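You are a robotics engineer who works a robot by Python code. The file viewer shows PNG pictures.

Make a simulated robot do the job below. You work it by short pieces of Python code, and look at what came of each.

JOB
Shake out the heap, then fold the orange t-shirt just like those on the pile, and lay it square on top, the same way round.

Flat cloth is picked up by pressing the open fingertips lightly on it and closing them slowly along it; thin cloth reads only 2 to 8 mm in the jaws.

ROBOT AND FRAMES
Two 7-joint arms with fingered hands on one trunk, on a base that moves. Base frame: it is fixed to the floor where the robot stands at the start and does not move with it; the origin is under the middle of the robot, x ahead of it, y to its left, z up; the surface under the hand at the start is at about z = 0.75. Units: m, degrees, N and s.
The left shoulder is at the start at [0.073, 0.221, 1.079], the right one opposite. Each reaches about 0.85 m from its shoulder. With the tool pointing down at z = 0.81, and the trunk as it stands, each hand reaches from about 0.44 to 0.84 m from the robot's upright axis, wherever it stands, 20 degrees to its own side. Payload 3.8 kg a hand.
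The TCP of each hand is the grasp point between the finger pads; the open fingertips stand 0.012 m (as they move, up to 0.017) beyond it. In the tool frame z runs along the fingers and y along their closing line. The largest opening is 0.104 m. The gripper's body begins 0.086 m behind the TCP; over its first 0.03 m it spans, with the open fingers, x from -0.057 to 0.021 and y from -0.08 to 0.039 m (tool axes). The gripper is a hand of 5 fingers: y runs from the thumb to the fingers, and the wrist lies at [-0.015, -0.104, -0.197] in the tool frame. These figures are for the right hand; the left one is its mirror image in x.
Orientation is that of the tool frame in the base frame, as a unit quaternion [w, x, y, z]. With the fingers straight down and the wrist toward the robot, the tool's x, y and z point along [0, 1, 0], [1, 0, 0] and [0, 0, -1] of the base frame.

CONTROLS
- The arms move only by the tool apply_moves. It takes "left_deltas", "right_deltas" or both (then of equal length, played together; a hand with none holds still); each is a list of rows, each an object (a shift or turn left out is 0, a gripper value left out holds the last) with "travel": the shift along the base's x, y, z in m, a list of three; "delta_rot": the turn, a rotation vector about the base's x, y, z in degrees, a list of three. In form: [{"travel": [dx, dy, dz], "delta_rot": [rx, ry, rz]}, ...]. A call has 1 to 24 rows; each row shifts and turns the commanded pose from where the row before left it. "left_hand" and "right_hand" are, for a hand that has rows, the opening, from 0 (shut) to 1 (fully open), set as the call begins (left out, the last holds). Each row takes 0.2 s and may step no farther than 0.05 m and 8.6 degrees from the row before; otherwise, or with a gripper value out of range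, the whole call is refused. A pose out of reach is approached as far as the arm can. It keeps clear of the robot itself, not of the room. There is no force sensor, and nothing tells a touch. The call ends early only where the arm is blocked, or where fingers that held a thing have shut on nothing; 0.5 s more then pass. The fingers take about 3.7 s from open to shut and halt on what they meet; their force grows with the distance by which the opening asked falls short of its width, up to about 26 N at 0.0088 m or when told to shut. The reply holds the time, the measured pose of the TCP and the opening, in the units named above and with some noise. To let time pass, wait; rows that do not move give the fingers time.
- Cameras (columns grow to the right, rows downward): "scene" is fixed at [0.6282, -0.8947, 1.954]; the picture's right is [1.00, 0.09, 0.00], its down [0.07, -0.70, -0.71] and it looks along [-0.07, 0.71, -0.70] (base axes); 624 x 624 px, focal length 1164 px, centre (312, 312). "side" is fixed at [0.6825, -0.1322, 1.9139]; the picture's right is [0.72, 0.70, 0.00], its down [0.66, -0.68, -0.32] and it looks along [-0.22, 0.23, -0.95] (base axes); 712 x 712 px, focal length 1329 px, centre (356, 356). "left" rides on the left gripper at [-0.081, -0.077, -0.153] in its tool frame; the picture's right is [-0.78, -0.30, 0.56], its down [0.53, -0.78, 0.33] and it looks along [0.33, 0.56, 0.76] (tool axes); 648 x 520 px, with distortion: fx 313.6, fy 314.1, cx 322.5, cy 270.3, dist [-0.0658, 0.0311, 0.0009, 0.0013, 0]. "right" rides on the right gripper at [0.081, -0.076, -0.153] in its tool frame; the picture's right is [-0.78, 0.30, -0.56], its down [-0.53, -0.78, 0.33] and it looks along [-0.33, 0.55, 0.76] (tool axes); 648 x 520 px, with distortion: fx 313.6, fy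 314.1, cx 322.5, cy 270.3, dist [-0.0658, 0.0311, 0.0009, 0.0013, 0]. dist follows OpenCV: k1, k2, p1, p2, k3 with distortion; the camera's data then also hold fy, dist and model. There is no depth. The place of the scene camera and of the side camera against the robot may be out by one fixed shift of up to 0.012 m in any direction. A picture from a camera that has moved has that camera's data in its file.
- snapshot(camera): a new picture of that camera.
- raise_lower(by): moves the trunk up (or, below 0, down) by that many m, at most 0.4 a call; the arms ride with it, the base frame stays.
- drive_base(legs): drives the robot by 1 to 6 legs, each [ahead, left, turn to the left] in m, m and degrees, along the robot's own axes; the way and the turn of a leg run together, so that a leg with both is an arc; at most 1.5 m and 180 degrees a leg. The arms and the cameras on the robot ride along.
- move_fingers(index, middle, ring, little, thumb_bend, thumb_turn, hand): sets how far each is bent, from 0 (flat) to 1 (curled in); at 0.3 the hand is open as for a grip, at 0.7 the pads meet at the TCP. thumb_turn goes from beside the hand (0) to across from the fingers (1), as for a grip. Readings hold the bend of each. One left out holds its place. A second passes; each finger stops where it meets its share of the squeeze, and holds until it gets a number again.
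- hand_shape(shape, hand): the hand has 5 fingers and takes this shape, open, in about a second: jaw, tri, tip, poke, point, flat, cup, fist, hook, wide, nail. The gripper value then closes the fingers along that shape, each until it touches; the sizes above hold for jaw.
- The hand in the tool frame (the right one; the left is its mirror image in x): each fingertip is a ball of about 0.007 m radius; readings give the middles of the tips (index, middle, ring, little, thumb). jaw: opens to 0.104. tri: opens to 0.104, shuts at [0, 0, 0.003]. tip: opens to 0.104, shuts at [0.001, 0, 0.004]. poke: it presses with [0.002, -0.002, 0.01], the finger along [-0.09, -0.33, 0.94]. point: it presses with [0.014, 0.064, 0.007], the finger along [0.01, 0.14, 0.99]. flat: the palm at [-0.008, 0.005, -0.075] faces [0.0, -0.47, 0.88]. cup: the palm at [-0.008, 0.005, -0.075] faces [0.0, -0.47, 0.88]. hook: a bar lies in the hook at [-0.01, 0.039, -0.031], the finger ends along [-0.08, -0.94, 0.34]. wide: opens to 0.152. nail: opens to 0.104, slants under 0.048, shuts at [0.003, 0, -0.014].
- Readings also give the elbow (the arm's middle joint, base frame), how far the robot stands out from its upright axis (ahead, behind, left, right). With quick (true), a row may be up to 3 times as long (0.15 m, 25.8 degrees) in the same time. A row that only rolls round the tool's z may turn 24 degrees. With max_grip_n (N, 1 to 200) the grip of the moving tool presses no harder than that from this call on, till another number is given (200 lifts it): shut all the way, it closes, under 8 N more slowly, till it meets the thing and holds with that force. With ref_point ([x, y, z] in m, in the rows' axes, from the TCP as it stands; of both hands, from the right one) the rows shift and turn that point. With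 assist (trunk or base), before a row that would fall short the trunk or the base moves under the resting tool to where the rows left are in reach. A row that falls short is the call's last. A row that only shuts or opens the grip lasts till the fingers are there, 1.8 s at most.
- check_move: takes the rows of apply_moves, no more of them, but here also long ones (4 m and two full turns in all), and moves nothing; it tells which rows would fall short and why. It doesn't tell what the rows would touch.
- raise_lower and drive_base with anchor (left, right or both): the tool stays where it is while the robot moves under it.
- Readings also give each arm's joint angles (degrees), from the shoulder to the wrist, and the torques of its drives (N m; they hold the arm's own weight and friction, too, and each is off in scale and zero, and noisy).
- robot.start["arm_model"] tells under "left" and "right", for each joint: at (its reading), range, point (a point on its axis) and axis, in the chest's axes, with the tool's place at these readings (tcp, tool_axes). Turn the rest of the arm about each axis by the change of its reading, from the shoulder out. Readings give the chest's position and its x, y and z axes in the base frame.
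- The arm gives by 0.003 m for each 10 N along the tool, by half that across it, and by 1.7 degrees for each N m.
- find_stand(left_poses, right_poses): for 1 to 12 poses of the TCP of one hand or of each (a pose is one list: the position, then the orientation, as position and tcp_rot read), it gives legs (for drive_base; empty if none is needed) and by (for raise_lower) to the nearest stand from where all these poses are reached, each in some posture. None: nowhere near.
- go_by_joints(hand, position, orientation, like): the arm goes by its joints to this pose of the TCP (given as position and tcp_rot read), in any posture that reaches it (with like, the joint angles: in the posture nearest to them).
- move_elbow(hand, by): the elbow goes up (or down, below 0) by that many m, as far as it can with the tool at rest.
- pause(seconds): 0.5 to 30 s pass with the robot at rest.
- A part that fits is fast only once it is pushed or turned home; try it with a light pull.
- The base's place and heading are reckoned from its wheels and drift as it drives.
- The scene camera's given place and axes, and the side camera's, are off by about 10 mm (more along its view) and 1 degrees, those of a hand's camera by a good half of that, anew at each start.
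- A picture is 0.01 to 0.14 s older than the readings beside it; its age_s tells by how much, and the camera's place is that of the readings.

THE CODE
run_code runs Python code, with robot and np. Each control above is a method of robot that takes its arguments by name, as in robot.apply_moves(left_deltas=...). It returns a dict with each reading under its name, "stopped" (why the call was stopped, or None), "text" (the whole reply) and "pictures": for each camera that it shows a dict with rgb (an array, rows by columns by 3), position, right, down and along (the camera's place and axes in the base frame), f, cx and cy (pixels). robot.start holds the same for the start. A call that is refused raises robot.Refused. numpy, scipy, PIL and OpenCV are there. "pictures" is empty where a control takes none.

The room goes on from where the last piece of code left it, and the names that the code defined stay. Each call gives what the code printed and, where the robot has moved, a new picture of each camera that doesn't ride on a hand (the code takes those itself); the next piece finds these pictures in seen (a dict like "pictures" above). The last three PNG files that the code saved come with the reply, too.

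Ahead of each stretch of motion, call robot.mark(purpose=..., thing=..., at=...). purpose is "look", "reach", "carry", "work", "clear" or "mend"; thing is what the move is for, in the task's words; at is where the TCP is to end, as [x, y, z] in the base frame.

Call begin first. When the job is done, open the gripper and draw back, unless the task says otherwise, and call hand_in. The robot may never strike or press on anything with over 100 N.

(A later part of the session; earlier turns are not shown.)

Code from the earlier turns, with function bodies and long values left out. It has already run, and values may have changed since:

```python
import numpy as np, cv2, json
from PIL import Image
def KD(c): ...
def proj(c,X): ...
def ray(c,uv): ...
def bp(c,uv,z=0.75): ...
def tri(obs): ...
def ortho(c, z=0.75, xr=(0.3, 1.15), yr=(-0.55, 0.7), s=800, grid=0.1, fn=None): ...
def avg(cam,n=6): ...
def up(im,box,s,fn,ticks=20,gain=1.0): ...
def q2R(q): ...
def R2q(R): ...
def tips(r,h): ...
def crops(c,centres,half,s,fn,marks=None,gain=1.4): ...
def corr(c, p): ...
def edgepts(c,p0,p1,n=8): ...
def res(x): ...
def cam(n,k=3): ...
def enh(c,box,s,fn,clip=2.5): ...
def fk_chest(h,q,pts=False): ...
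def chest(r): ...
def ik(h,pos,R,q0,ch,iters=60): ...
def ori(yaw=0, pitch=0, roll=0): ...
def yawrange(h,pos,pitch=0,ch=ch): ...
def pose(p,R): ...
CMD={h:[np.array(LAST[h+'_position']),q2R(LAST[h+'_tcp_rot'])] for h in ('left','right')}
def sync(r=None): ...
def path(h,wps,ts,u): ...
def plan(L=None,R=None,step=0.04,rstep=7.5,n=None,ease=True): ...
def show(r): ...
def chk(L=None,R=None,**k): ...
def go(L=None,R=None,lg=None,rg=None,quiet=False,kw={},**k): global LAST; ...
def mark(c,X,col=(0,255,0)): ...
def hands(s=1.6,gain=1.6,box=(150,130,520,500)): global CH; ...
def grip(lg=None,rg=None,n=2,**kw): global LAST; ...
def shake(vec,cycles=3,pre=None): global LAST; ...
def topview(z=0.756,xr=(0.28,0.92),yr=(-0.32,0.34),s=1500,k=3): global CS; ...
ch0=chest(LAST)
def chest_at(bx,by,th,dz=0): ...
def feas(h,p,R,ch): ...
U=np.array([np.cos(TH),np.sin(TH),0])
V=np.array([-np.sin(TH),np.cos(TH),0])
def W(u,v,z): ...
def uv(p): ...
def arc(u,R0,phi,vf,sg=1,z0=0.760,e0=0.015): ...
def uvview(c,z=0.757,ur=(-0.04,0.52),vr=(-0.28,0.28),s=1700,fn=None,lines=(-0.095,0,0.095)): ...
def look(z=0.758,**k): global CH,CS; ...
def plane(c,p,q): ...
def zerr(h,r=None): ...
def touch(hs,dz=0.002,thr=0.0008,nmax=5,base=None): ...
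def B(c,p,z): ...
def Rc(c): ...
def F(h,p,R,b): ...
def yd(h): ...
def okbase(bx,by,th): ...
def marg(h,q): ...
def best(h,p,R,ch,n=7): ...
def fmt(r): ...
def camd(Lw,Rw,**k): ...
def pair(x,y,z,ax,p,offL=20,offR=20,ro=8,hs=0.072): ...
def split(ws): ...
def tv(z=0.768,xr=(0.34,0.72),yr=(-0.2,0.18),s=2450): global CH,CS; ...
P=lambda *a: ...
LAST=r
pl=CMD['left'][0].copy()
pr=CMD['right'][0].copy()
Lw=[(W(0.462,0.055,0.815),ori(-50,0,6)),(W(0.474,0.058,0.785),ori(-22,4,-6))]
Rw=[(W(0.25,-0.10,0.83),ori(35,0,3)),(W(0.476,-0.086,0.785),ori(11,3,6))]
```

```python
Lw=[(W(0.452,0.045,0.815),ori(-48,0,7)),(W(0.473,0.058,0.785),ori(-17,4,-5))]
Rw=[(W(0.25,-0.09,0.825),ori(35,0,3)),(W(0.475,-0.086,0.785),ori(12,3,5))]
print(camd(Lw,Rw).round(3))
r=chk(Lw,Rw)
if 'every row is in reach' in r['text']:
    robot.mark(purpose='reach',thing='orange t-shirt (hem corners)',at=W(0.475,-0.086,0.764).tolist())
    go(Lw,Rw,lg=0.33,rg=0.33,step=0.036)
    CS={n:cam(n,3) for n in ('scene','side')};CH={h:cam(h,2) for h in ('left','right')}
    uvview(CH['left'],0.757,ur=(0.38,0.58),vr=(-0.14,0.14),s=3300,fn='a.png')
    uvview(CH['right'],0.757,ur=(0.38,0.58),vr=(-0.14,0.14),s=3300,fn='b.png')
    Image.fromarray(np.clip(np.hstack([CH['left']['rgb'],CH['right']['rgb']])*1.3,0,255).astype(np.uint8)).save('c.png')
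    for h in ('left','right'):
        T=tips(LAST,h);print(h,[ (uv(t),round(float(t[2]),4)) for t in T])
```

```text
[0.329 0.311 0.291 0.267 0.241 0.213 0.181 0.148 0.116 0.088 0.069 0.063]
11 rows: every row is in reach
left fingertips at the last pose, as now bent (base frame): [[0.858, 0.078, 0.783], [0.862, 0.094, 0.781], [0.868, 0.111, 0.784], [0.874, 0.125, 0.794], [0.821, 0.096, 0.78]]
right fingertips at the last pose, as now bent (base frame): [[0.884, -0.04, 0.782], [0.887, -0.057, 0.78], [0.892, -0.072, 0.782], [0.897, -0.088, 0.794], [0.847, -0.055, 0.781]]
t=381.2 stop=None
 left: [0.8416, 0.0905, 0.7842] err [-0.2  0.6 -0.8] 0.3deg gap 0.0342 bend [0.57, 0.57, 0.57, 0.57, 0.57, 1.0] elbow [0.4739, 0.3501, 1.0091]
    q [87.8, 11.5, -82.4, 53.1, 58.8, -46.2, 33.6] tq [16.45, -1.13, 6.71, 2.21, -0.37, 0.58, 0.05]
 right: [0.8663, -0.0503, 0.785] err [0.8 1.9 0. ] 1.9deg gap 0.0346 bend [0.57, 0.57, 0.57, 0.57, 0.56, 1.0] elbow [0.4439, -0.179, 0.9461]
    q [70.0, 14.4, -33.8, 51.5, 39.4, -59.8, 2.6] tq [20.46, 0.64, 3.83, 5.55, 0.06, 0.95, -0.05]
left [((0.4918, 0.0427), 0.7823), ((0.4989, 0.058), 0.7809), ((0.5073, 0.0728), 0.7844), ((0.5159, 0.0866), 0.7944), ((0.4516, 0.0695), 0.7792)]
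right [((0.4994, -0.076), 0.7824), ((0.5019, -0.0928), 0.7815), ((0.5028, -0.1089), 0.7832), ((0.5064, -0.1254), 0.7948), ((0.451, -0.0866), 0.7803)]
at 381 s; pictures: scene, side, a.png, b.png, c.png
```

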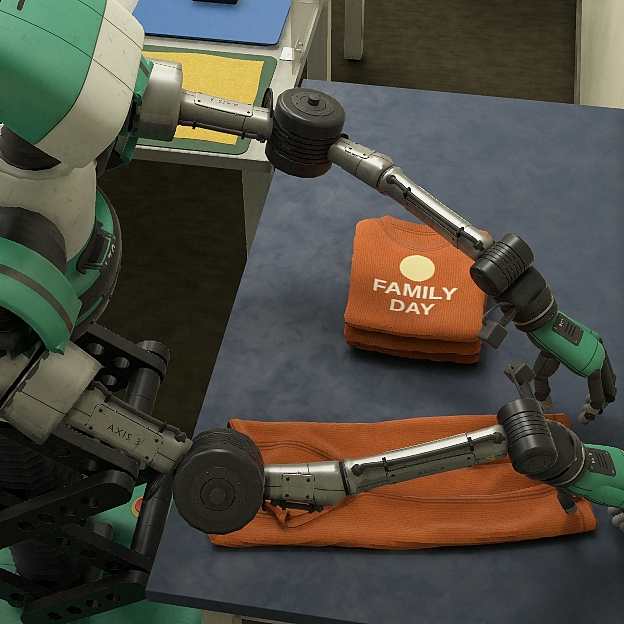

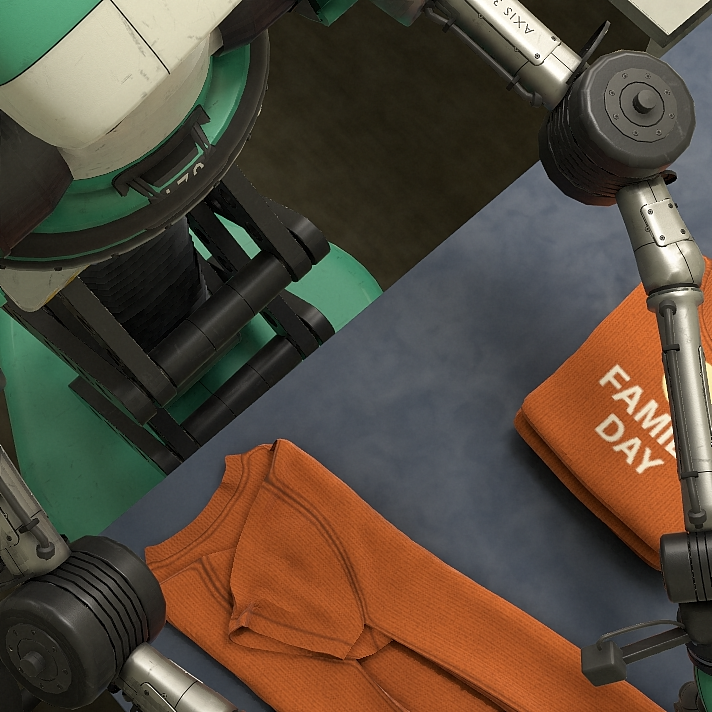

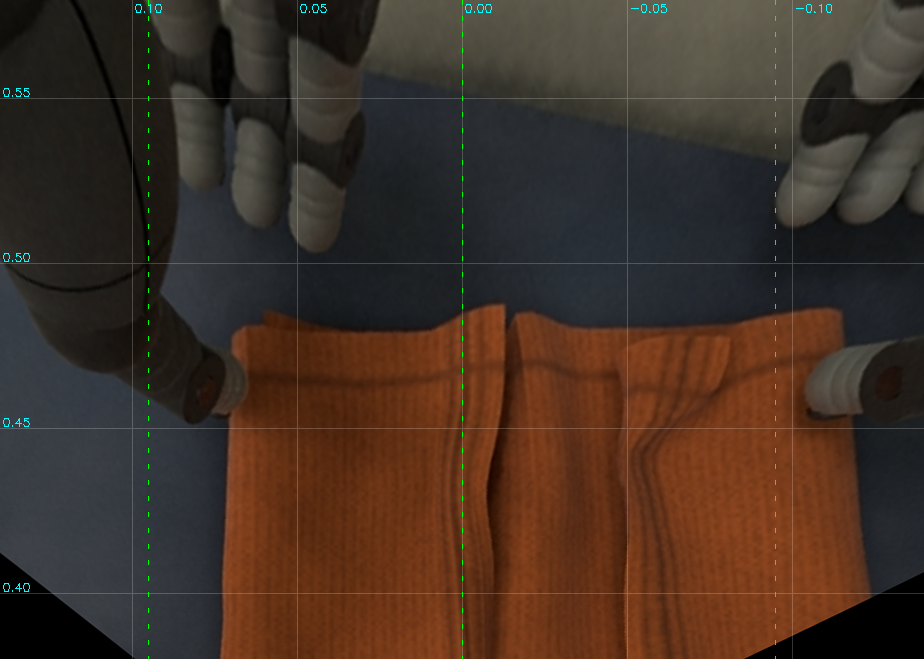

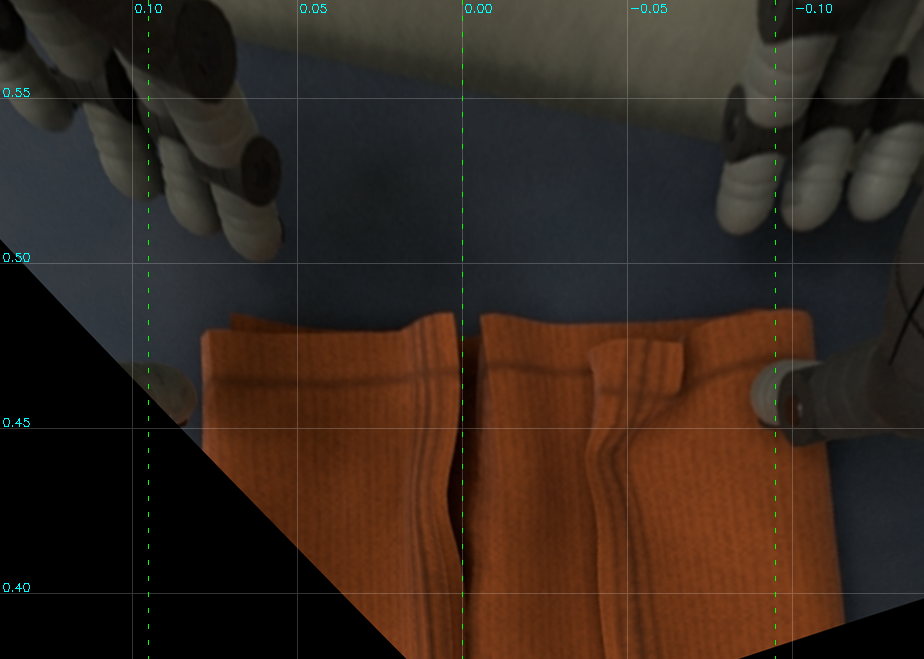

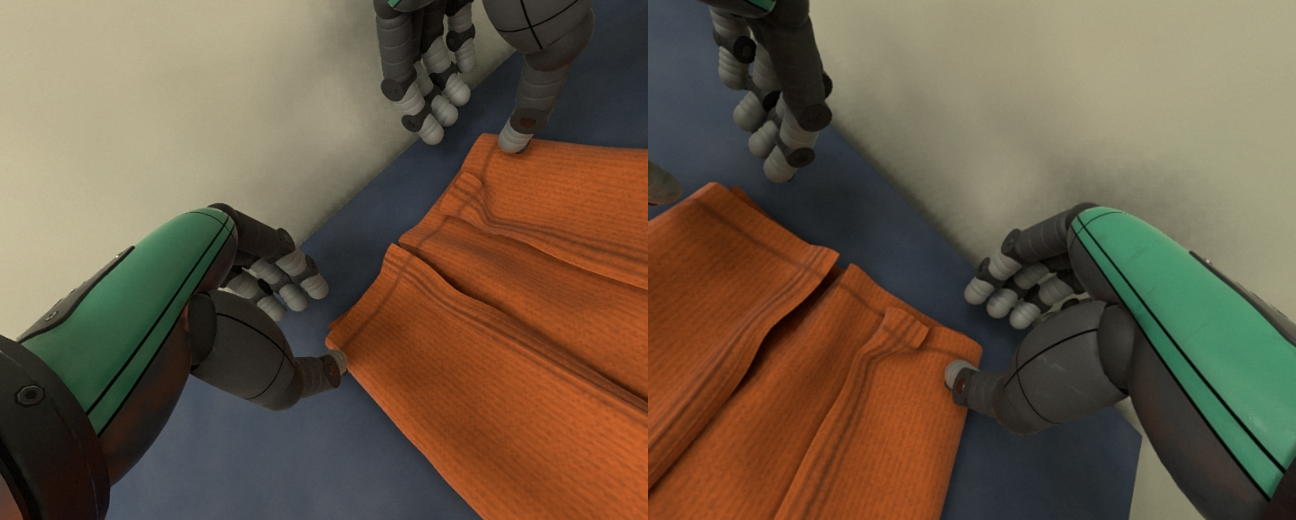

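```python
CMD['right']=[np.array(LAST['right_position'])+[0.0005,0,0.0004],q2R(LAST['right_tcp_rot'])]
Lw=[(W(0.474,0.045,0.769),ori(-24,2,-6))];Rw=[(W(0.474,-0.087,0.7675),ori(13,2,5))]
print(camd(Lw,Rw,n=4).round(3))
r=chk(Lw,Rw)
if 'every row is in reach' in r['text']:
    go(Lw,Rw,n=4)
    touch(['left','right'],dz=0.0015,thr=0.0009,nmax=5)
    for h in ('left','right'):
        T=tips(LAST,h);print(h,[ (uv(t),round(float(t[2]),4)) for t in T])
    hands()
```

```text
[0.064 0.064 0.064 0.064 0.064]
1 rows: every row is in reach
left fingertips at the last pose, as now bent (base frame): [[0.863, 0.062, 0.766], [0.87, 0.077, 0.764], [0.878, 0.092, 0.767], [0.886, 0.106, 0.777], [0.821, 0.087, 0.765]]
right fingertips at the last pose, as now bent (base frame): [[0.887, -0.042, 0.764], [0.891, -0.059, 0.762], [0.894, -0.075, 0.764], [0.9, -0.091, 0.776], [0.84, -0.059, 0.763]]
t=382.5 stop=None
 left: [0.8437, 0.0774, 0.7683] err [-1.   0.2 -0.7] 0.0deg gap 0.0342 bend [0.57, 0.57, 0.57, 0.57, 0.57, 1.0] elbow [0.474, 0.319, 1.003]
    q [86.4, 5.4, -78.9, 41.0, 69.0, -44.7, 14.4] tq [16.24, -0.59, 5.92, 2.49, -0.1, 0.79, -0.01]
 right: [0.865, -0.0539, 0.7668] err [ 0.3 -0.6 -0.7] 0.2deg gap 0.0347 bend [0.57, 0.57, 0.57, 0.57, 0.56, 1.0] elbow [0.4409, -0.1779, 0.9408]
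    q [68.9, 14.2, -33.9, 50.3, 38.6, -58.0, 3.2] tq [19.63, -0.25, 3.61, 5.35, 0.05, 0.95, -0.08]
left 0.7675 0.3 [16.24, -1.26, 5.78, 2.27, -0.12, 0.73, 0.01] [0.57, 0.57, 0.57, 0.57, 0.57, 1.0]
right 0.766 -0.2 [19.15, 0.39, 3.7, 6.06, -0.08, 0.86, 0.0] [0.57, 0.57, 0.57, 0.57, 0.56, 1.0]
left 0.766 1.0 [16.23, -1.31, 5.52, 2.02, -0.09, 0.64, -0.02] [0.57, 0.57, 0.57, 0.57, 0.57, 1.0]
right 0.7645 0.9 [19.4, -0.39, 3.33, 4.61, 0.03, 0.63, -0.1] [0.57, 0.57, 0.57, 0.57, 0.59, 1.0]
right 0.763 1.7 [17.83, -0.36, 3.32, 4.87, -0.07, 0.78, -0.12] [0.57, 0.57, 0.57, 0.57, 0.57, 1.0]
left [((0.4895, 0.027), 0.7637), ((0.4984, 0.0413), 0.762), ((0.5088, 0.0549), 0.7651), ((0.5195, 0.0674), 0.7749), ((0.4529, 0.0587), 0.7622)]
right [((0.4977, -0.0798), 0.7613), ((0.4998, -0.0966), 0.7603), ((0.5005, -0.1128), 0.762), ((0.5039, -0.1294), 0.7736), ((0.4491, -0.0895), 0.7595)]
at 384 s; pictures: scene, side, a.png, b.png
```

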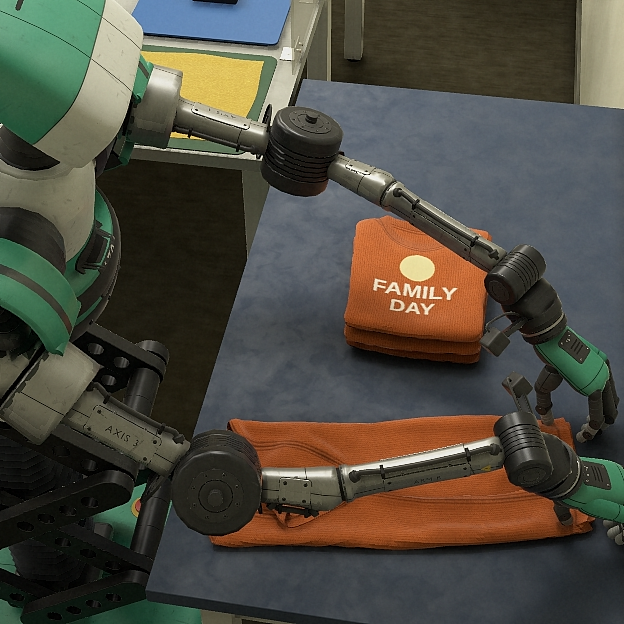

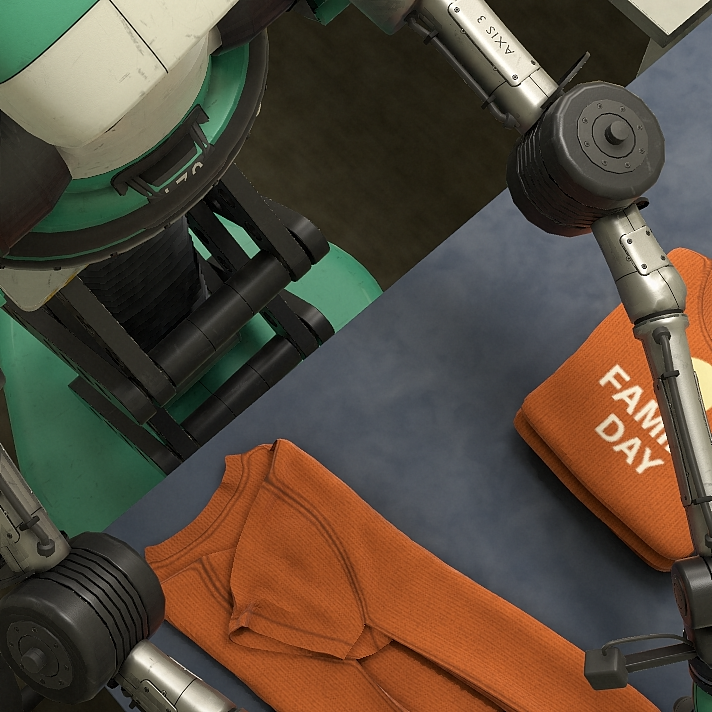

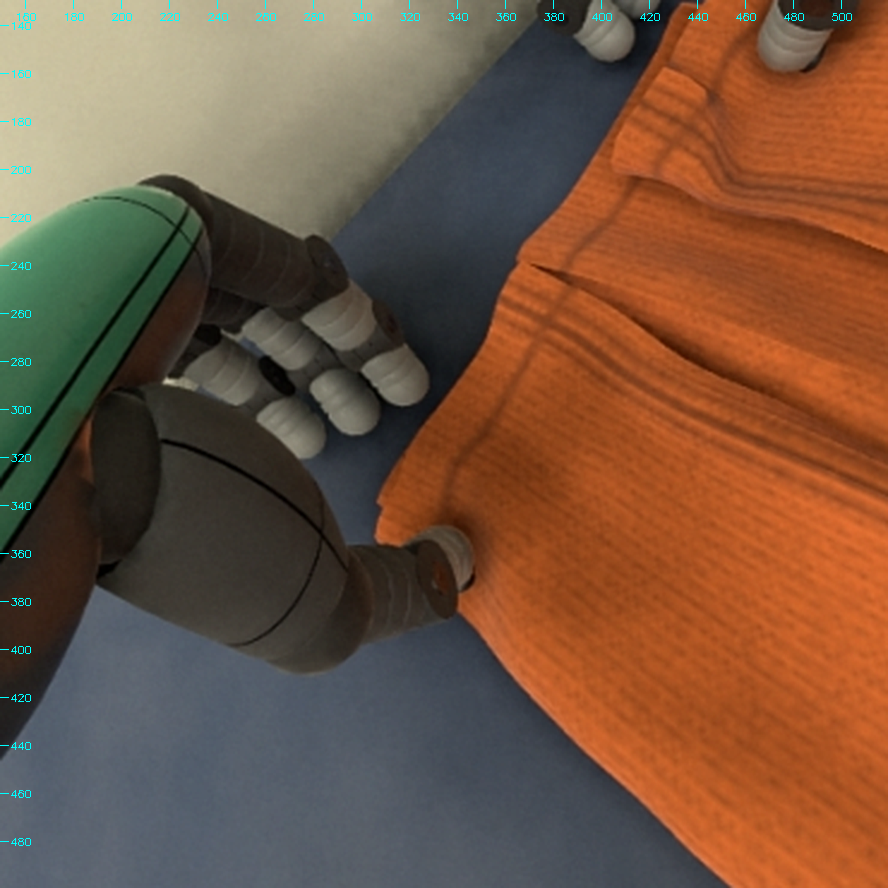

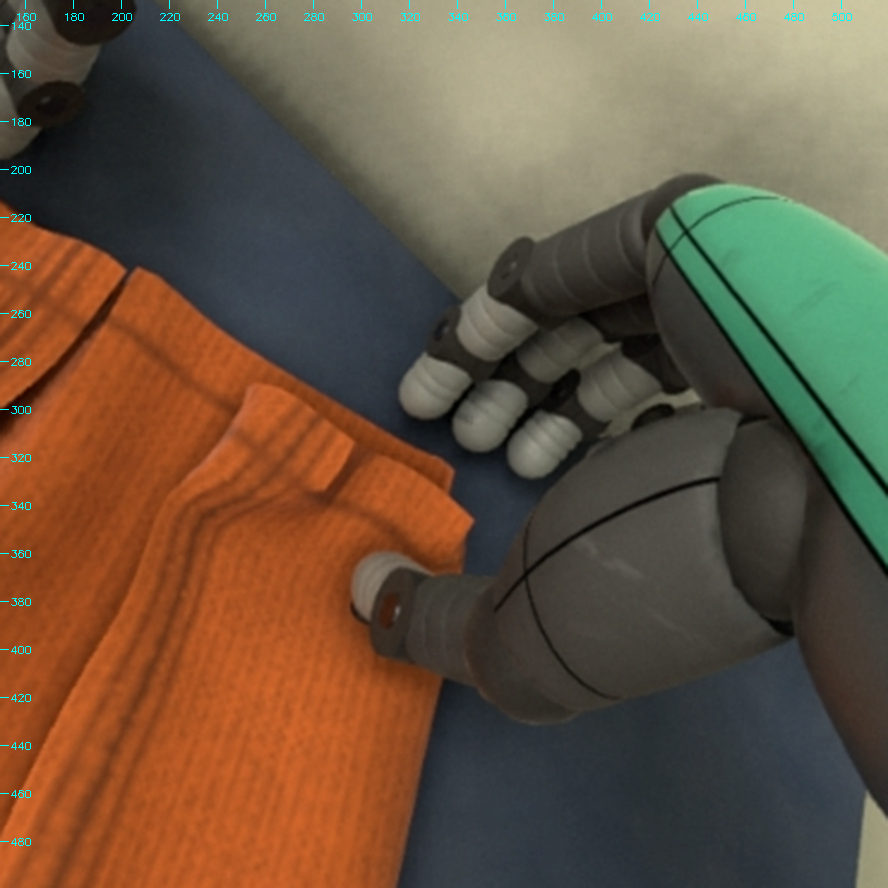

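```python
pl=CMD['left'][0].copy();pr=CMD['right'][0].copy()
go(L=[(pl-[0,0,0.0015],ori(-24,1,-5.5))],R=[(pr-[0,0,0.0003],ori(13,0,4.5))],n=1,quiet=True)
pl=CMD['left'][0].copy();pr=CMD['right'][0].copy()
go(L=[(pl-0.010*yd('left'),None)],R=[(pr-0.010*yd('right'),None)],lg=0,rg=0,n=7,ease=False,quiet=True)
grip(0,0,n=2)
robot.mark(purpose='work',thing='orange t-shirt (fold hem to collar)',at=W(0.05,-0.09,0.784).tolist())
pl=CMD['left'][0].copy();pr=CMD['right'][0].copy()
go(L=[(pl-0.008*U+0.003*V+[0,0,0.04],ori(-22,3,-6))],R=[(pr-0.008*U-0.003*V+[0,0,0.04],ori(14,2,5))],n=4)
CH={h:cam(h,2) for h in ('left','right')}
up(CH['left']['rgb'],(200,80,600,480),2.3,'a.png',gain=1.6);up(CH['right']['rgb'],(60,80,460,480),2.3,'b.png',gain=1.6)
```

```text
t=388.0 stop=None
 left: [0.8336, 0.0812, 0.7656] err [-2.  -0.   1.1] 0.2deg gap 0.0 bend [0.69, 0.71, 0.72, 0.72, 0.7, 1.0] elbow [0.473, 0.33, 1.001]
    q [86.0, 7.7, -79.4, 45.2, 67.6, -46.0, 17.1] tq [14.92, -0.24, 5.32, 1.86, -0.24, 0.46, -0.03]
 right: [0.8546, -0.0559, 0.7634] err [-0.4 -0.3  0.7] 0.5deg gap 0.0 bend [0.67, 0.71, 0.72, 0.72, 0.7, 1.0] elbow [0.4381, -0.1818, 0.937]
    q [67.9, 15.0, -34.2, 52.5, 38.0, -60.4, 4.2] tq [17.52, 0.82, 3.21, 4.29, -0.08, 0.63, -0.14]
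t=389.3 stop=None
 left: [0.8261, 0.0832, 0.8047] err [-1.1  0.2  0.2] 0.2deg gap 0.0 bend [0.69, 0.71, 0.72, 0.72, 0.7, 1.0] elbow [0.474, 0.3611, 1.0169]
    q [89.3, 13.8, -81.5, 57.3, 64.4, -48.5, 27.8] tq [16.54, -0.67, 7.24, 1.8, -0.31, 0.59, 0.0]
 right: [0.8469, -0.0603, 0.8015] err [-0.6 -0.6 -1.2] 0.3deg gap 0.0 bend [0.67, 0.71, 0.72, 0.72, 0.7, 1.0] elbow [0.4329, -0.1991, 0.9359]
    q [67.1, 18.3, -32.6, 61.2, 39.3, -65.2, 5.2] tq [19.69, 0.42, 4.35, 4.65, 0.09, 0.88, -0.1]
at 389 s; pictures: scene, side, a.png, b.png
```

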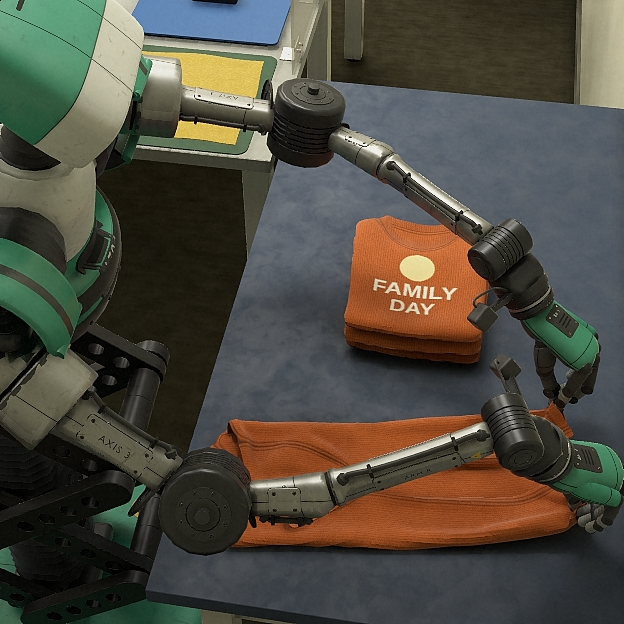

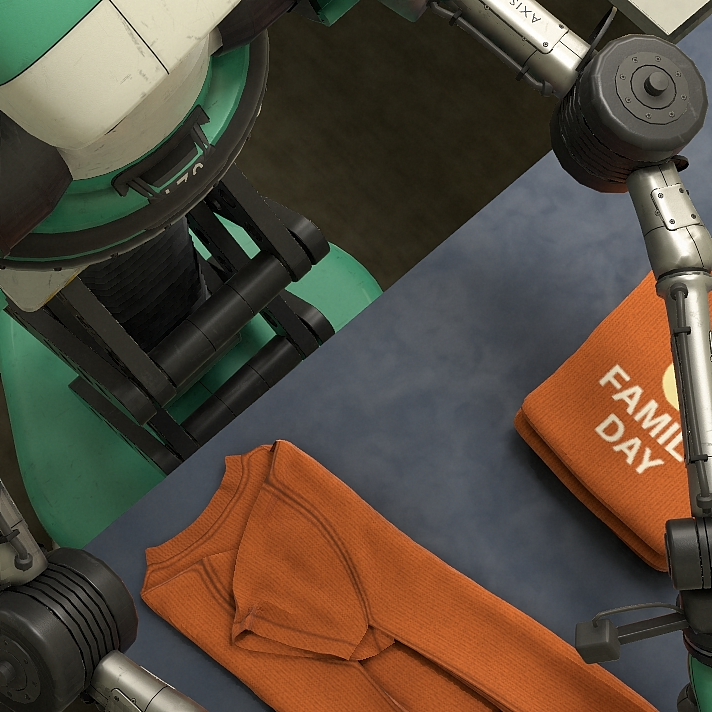

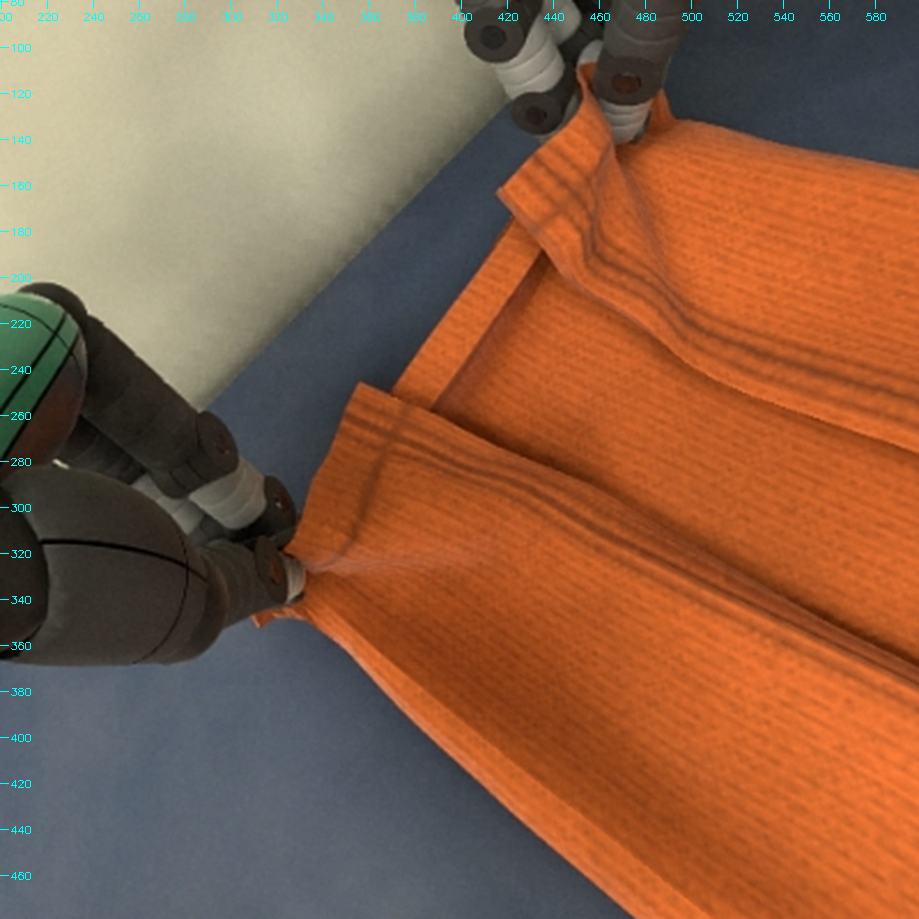

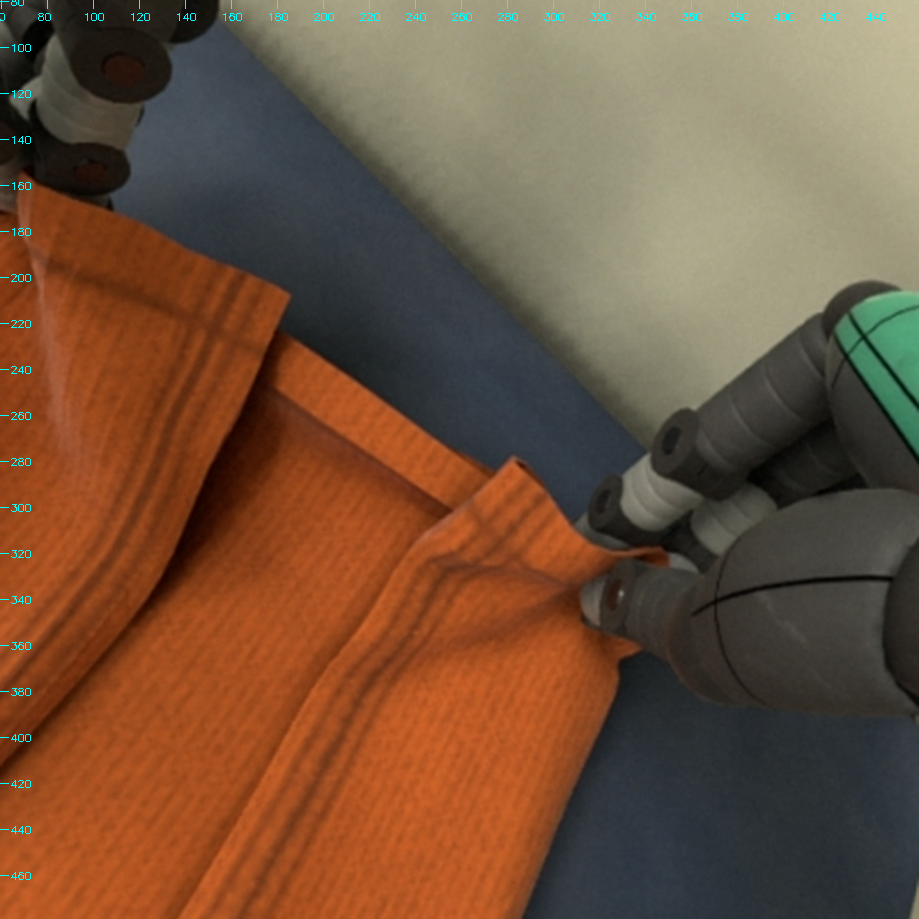

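```python
for b in [(-0.053,0.072,-0.4,0),(-0.053,0.072,-0.4,0.08),(-0.053,0.072,-0.4,0.16),(-0.03,0.075,-0.4,0)]:
    ch=chest_at(*b);print(b)
    print(' fold end',F('left',W(0.04,0.06,0.784),ori(-15,35,-14),b),F('right',W(0.04,-0.09,0.784),ori(22,35,14),b))
    print(' pinch',[F('left',W(0.03,0.055,0.766),ori(y,0,-5),b) for y in (-10,-20,-30)],[F('right',W(0.02,-0.088,0.764),ori(y,0,5),b) for y in (5,15,25)])
    print(' lift',[F('left',W(0.18,0.055,1.03),ori(y,0,-5),b) for y in (-10,-20,-30)],[F('right',W(0.18,-0.088,1.03),ori(y,0,5),b) for y in (5,15,25)])
print(ch0)
Lw=[(W(0.41,0.056,0.885),ori(-19,10,-8)),(W(0.325,0.058,0.945),ori(-15,16,-9))]
Rw=[(W(0.41,-0.090,0.885),ori(17,10,7)),(W(0.325,-0.090,0.945),ori(20,16,9))]
print(camd(Lw,Rw).round(3));r=chk(Lw,Rw)
```

```text
(-0.053, 0.072, -0.4, 0)
 fold end (np.float64(0.4), 125) (np.float64(0.0), 123)
 pinch [(np.float64(0.0), 115), (np.float64(0.0), 115), (np.float64(0.3), 115)] [(np.float64(0.1), 128), (np.float64(0.1), 126), (np.float64(0.0), 123)]
 lift [(np.float64(0.0), 84), (np.float64(0.0), 83), (np.float64(0.0), 81)] [(np.float64(0.0), 89), (np.float64(0.0), 87), (np.float64(0.0), 84)]
(-0.053, 0.072, -0.4, 0.08)
 fold end (np.float64(0.0), 113) (np.float64(0.2), 111)
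 pinch [(np.float64(0.0), 108), (np.float64(0.0), 108), (np.float64(0.4), 107)] [(np.float64(0.0), 120), (np.float64(0.0), 118), (np.float64(0.0), 115)]
 lift [(np.float64(0.0), 89), (np.float64(0.4), 88), (np.float64(0.3), 86)] [(np.float64(0.0), 95), (np.float64(0.5), 92), (np.float64(0.4), 89)]
(-0.053, 0.072, -0.4, 0.16)
 fold end (np.float64(0.0), 97) (np.float64(0.1), 96)
 pinch [(np.float64(0.0), 96), (np.float64(0.0), 96), (np.float64(0.3), 96)] [(np.float64(0.0), 108), (np.float64(0.0), 106), (np.float64(0.0), 104)]
 lift [(np.float64(0.0), 90), (np.float64(0.1), 89), (np.float64(0.1), 87)] [(np.float64(0.2), 96), (np.float64(0.1), 93), (np.float64(0.0), 90)]
(-0.03, 0.075, -0.4, 0)
 fold end (np.float64(0.0), 128) (np.float64(0.0), 126)
 pinch [(np.float64(0.0), 119), (np.float64(0.0), 119), (np.float64(0.0), 119)] [(np.float64(0.3), 133), (np.float64(0.3), 131), (np.float64(0.2), 128)]
 lift [(np.float64(0.1), 89), (np.float64(0.0), 89), (np.float64(0.0), 87)] [(np.float64(0.0), 96), (np.float64(0.0), 93), (np.float64(0.0), 90)]
(array([ 3.3800e-02, -1.0000e-04,  1.0885e+00]), array([[ 0.9755,  0.    ,  0.22  ],
       [ 0.    ,  1.    ,  0.    ],
       [-0.22  ,  0.    ,  0.9755]]))
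[0.075 0.082 0.092 0.101 0.108 0.113]
5 rows: every row is in reach
left fingertips at the last pose, as now bent (base frame): [[0.696, 0.06, 0.943], [0.7, 0.078, 0.939], [0.702, 0.094, 0.939], [0.706, 0.11, 0.95], [0.693, 0.07, 0.941]]
right fingertips at the last pose, as now bent (base frame): [[0.722, -0.07, 0.942], [0.725, -0.09, 0.94], [0.728, -0.105, 0.94], [0.733, -0.121, 0.95], [0.717, -0.081, 0.94]]
at 389 s; pictures: scene, side
```

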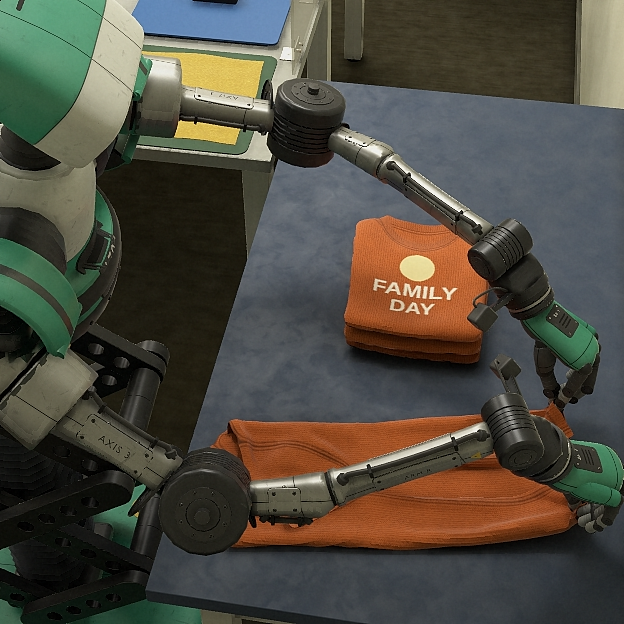

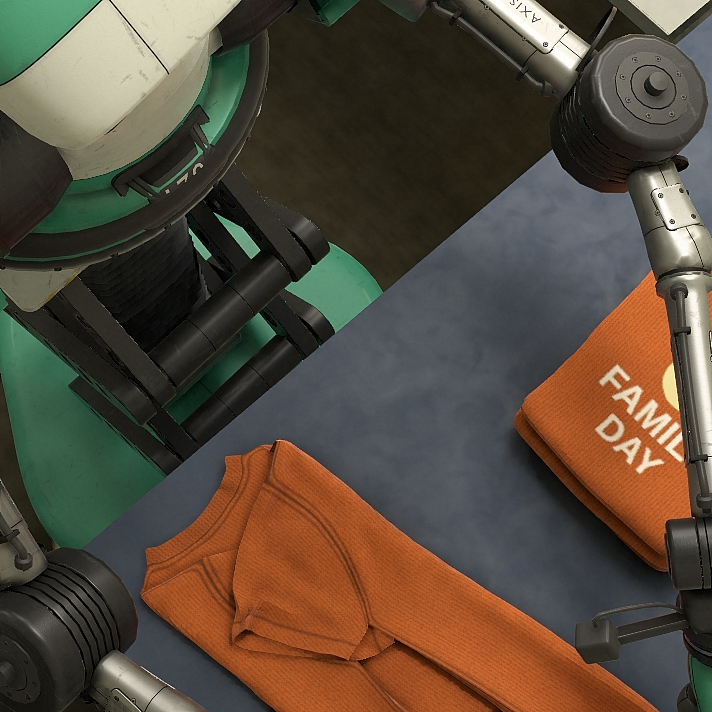

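```python
Lw=[(W(0.43,0.056,0.87),ori(-19,8,-8)),(W(0.385,0.058,0.945),ori(-15,14,-9))]
Rw=[(W(0.43,-0.090,0.87),ori(17,8,7)),(W(0.385,-0.090,0.945),ori(20,14,9))]
r=chk(Lw,Rw)
if 'every row is in reach' in r['text']:
    go(Lw,Rw,step=0.025)
    look()
```

```text
4 rows: every row is in reach
left fingertips at the last pose, as now bent (base frame): [[0.755, 0.069, 0.942], [0.759, 0.087, 0.939], [0.761, 0.103, 0.939], [0.766, 0.119, 0.95], [0.752, 0.079, 0.941]]
right fingertips at the last pose, as now bent (base frame): [[0.781, -0.061, 0.942], [0.784, -0.081, 0.94], [0.787, -0.096, 0.94], [0.793, -0.112, 0.949], [0.776, -0.072, 0.94]]
t=391.4 stop=None
 left: [0.754, 0.0772, 0.9453] err [-0.8  0.6  0.3] 0.3deg gap 0.0 bend [0.69, 0.71, 0.72, 0.72, 0.7, 1.0] elbow [0.458, 0.4399, 1.0539]
    q [95.6, 29.7, -77.1, 95.3, 49.2, -61.1, 58.1] tq [14.06, -0.54, 9.44, 1.0, -0.61, 0.64, -0.01]
 right: [0.777, -0.0707, 0.9438] err [-0.2 -1.  -1.2] 0.4deg gap 0.0 bend [0.67, 0.71, 0.72, 0.72, 0.7, 1.0] elbow [0.394, -0.2651, 0.9272]
    q [59.9, 31.5, -22.0, 94.3, 50.6, -74.2, 8.9] tq [17.66, 1.49, 5.33, 4.16, 0.12, 1.01, -0.11]
at 398 s; pictures: scene, side, a.png, b.png, c.png
```

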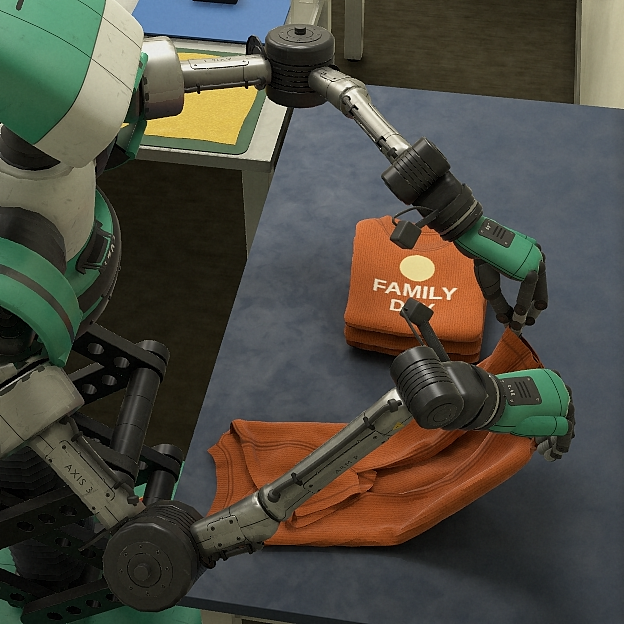

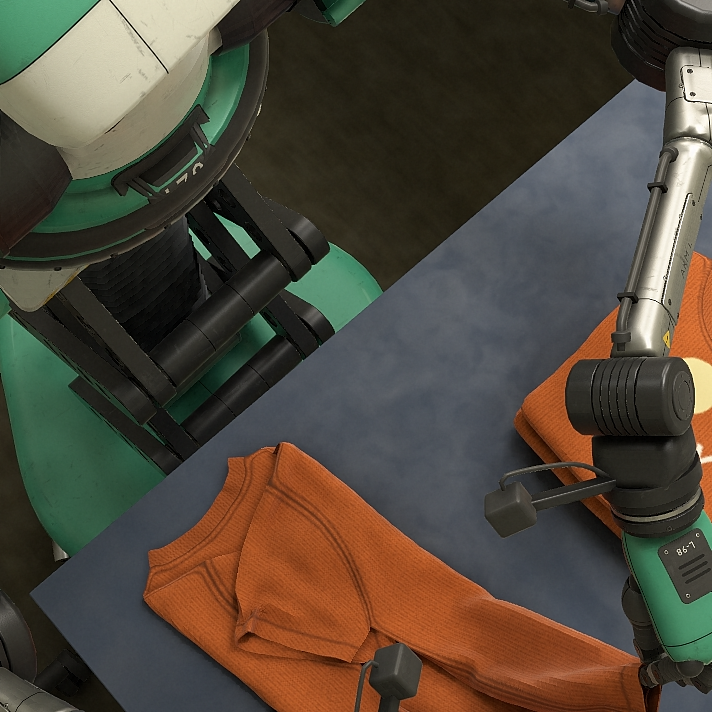

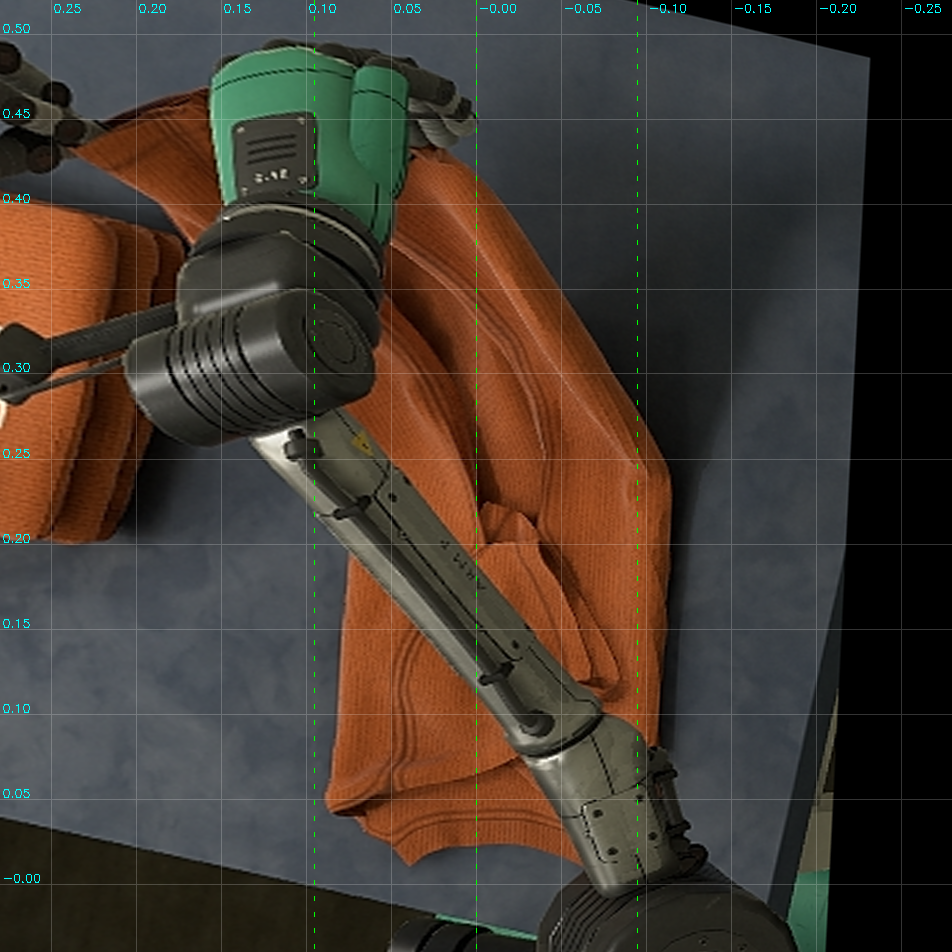

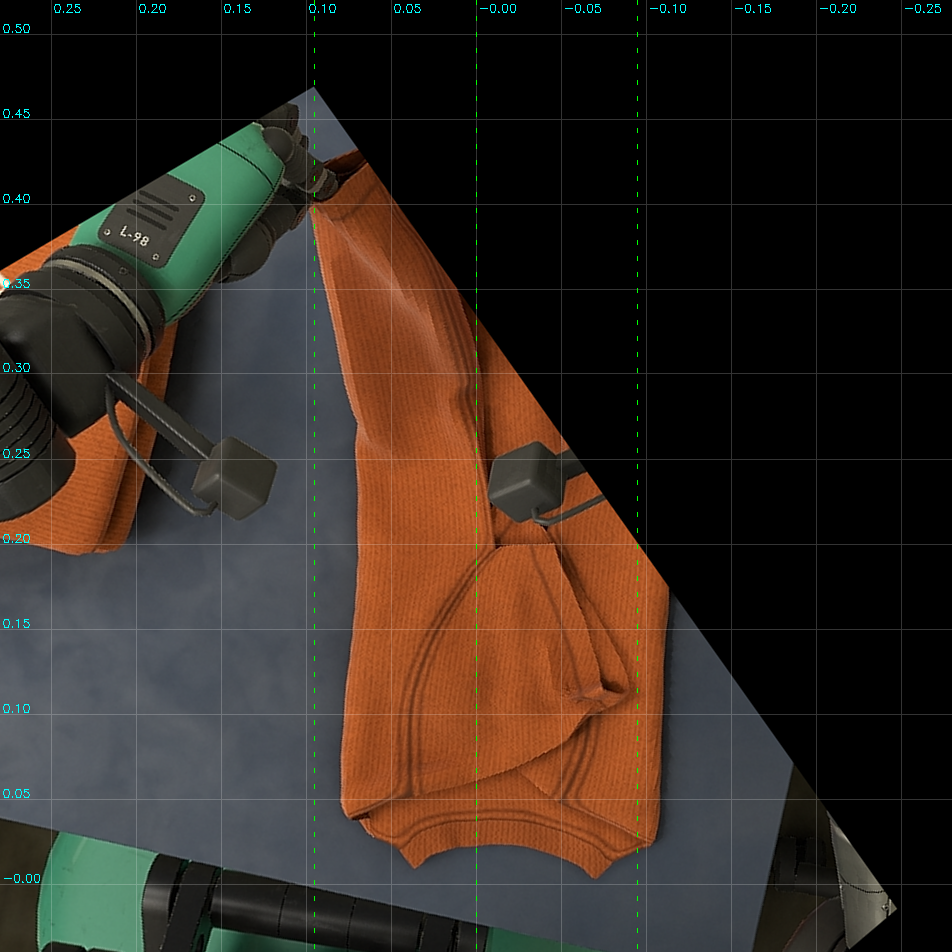

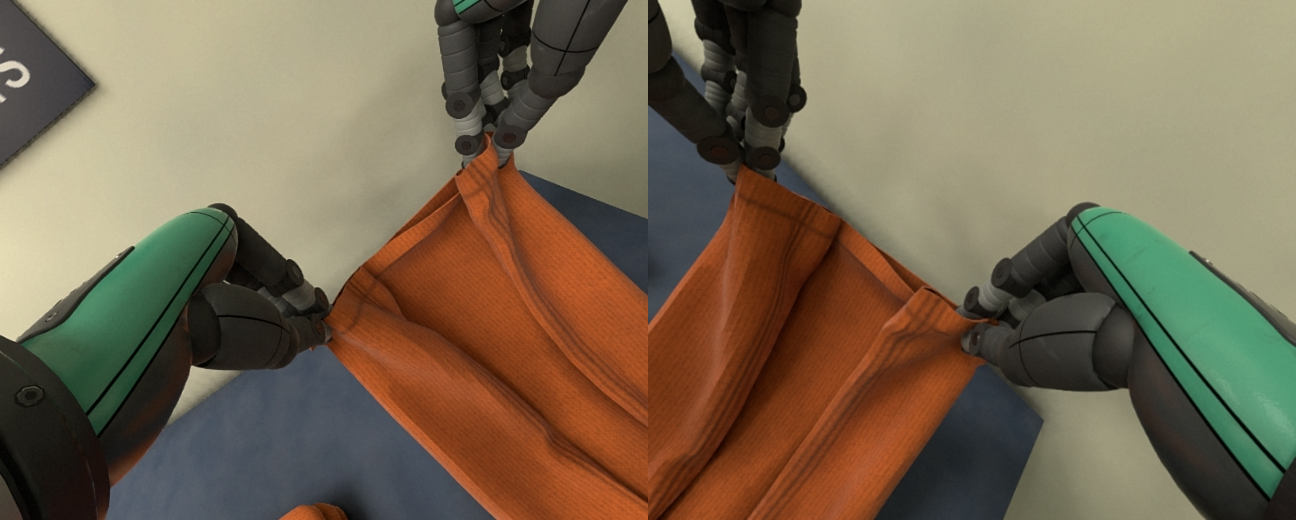

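```python
r=robot.drive_base(legs=[[-0.165,-0.026,0]]);LAST=r;sync(r);show(r)
print([l for l in r['text'].split('\n') if 'heading' in l], uv(CMD['left'][0]),uv(CMD['right'][0]))
look()
```

```text
t=402.6 stop=None
 left: [0.5921, 0.0518, 0.944] err [0. 0. 0.] 0.0deg gap 0.0 bend [0.69, 0.71, 0.72, 0.72, 0.7, 1.0] elbow [0.2952, 0.414, 1.0541]
    q [95.5, 29.7, -77.1, 95.3, 49.3, -61.1, 58.0] tq [13.93, -0.39, 9.57, 1.07, -0.59, 0.58, -0.01]
 right: [0.6153, -0.0958, 0.9434] err [0. 0. 0.] 0.0deg gap 0.0 bend [0.67, 0.71, 0.72, 0.72, 0.7, 1.0] elbow [0.2319, -0.2898, 0.928]
    q [60.0, 31.5, -22.0, 94.2, 50.6, -74.3, 8.9] tq [17.51, 1.75, 5.73, 4.15, 0.08, 1.0, -0.08]
['robot x, y, heading: [-0.0401, 0.0757, -0.2]'] (0.2204, 0.0581) (0.221, -0.0913)
at 404 s; pictures: scene, side, a.png, b.png, c.png
```

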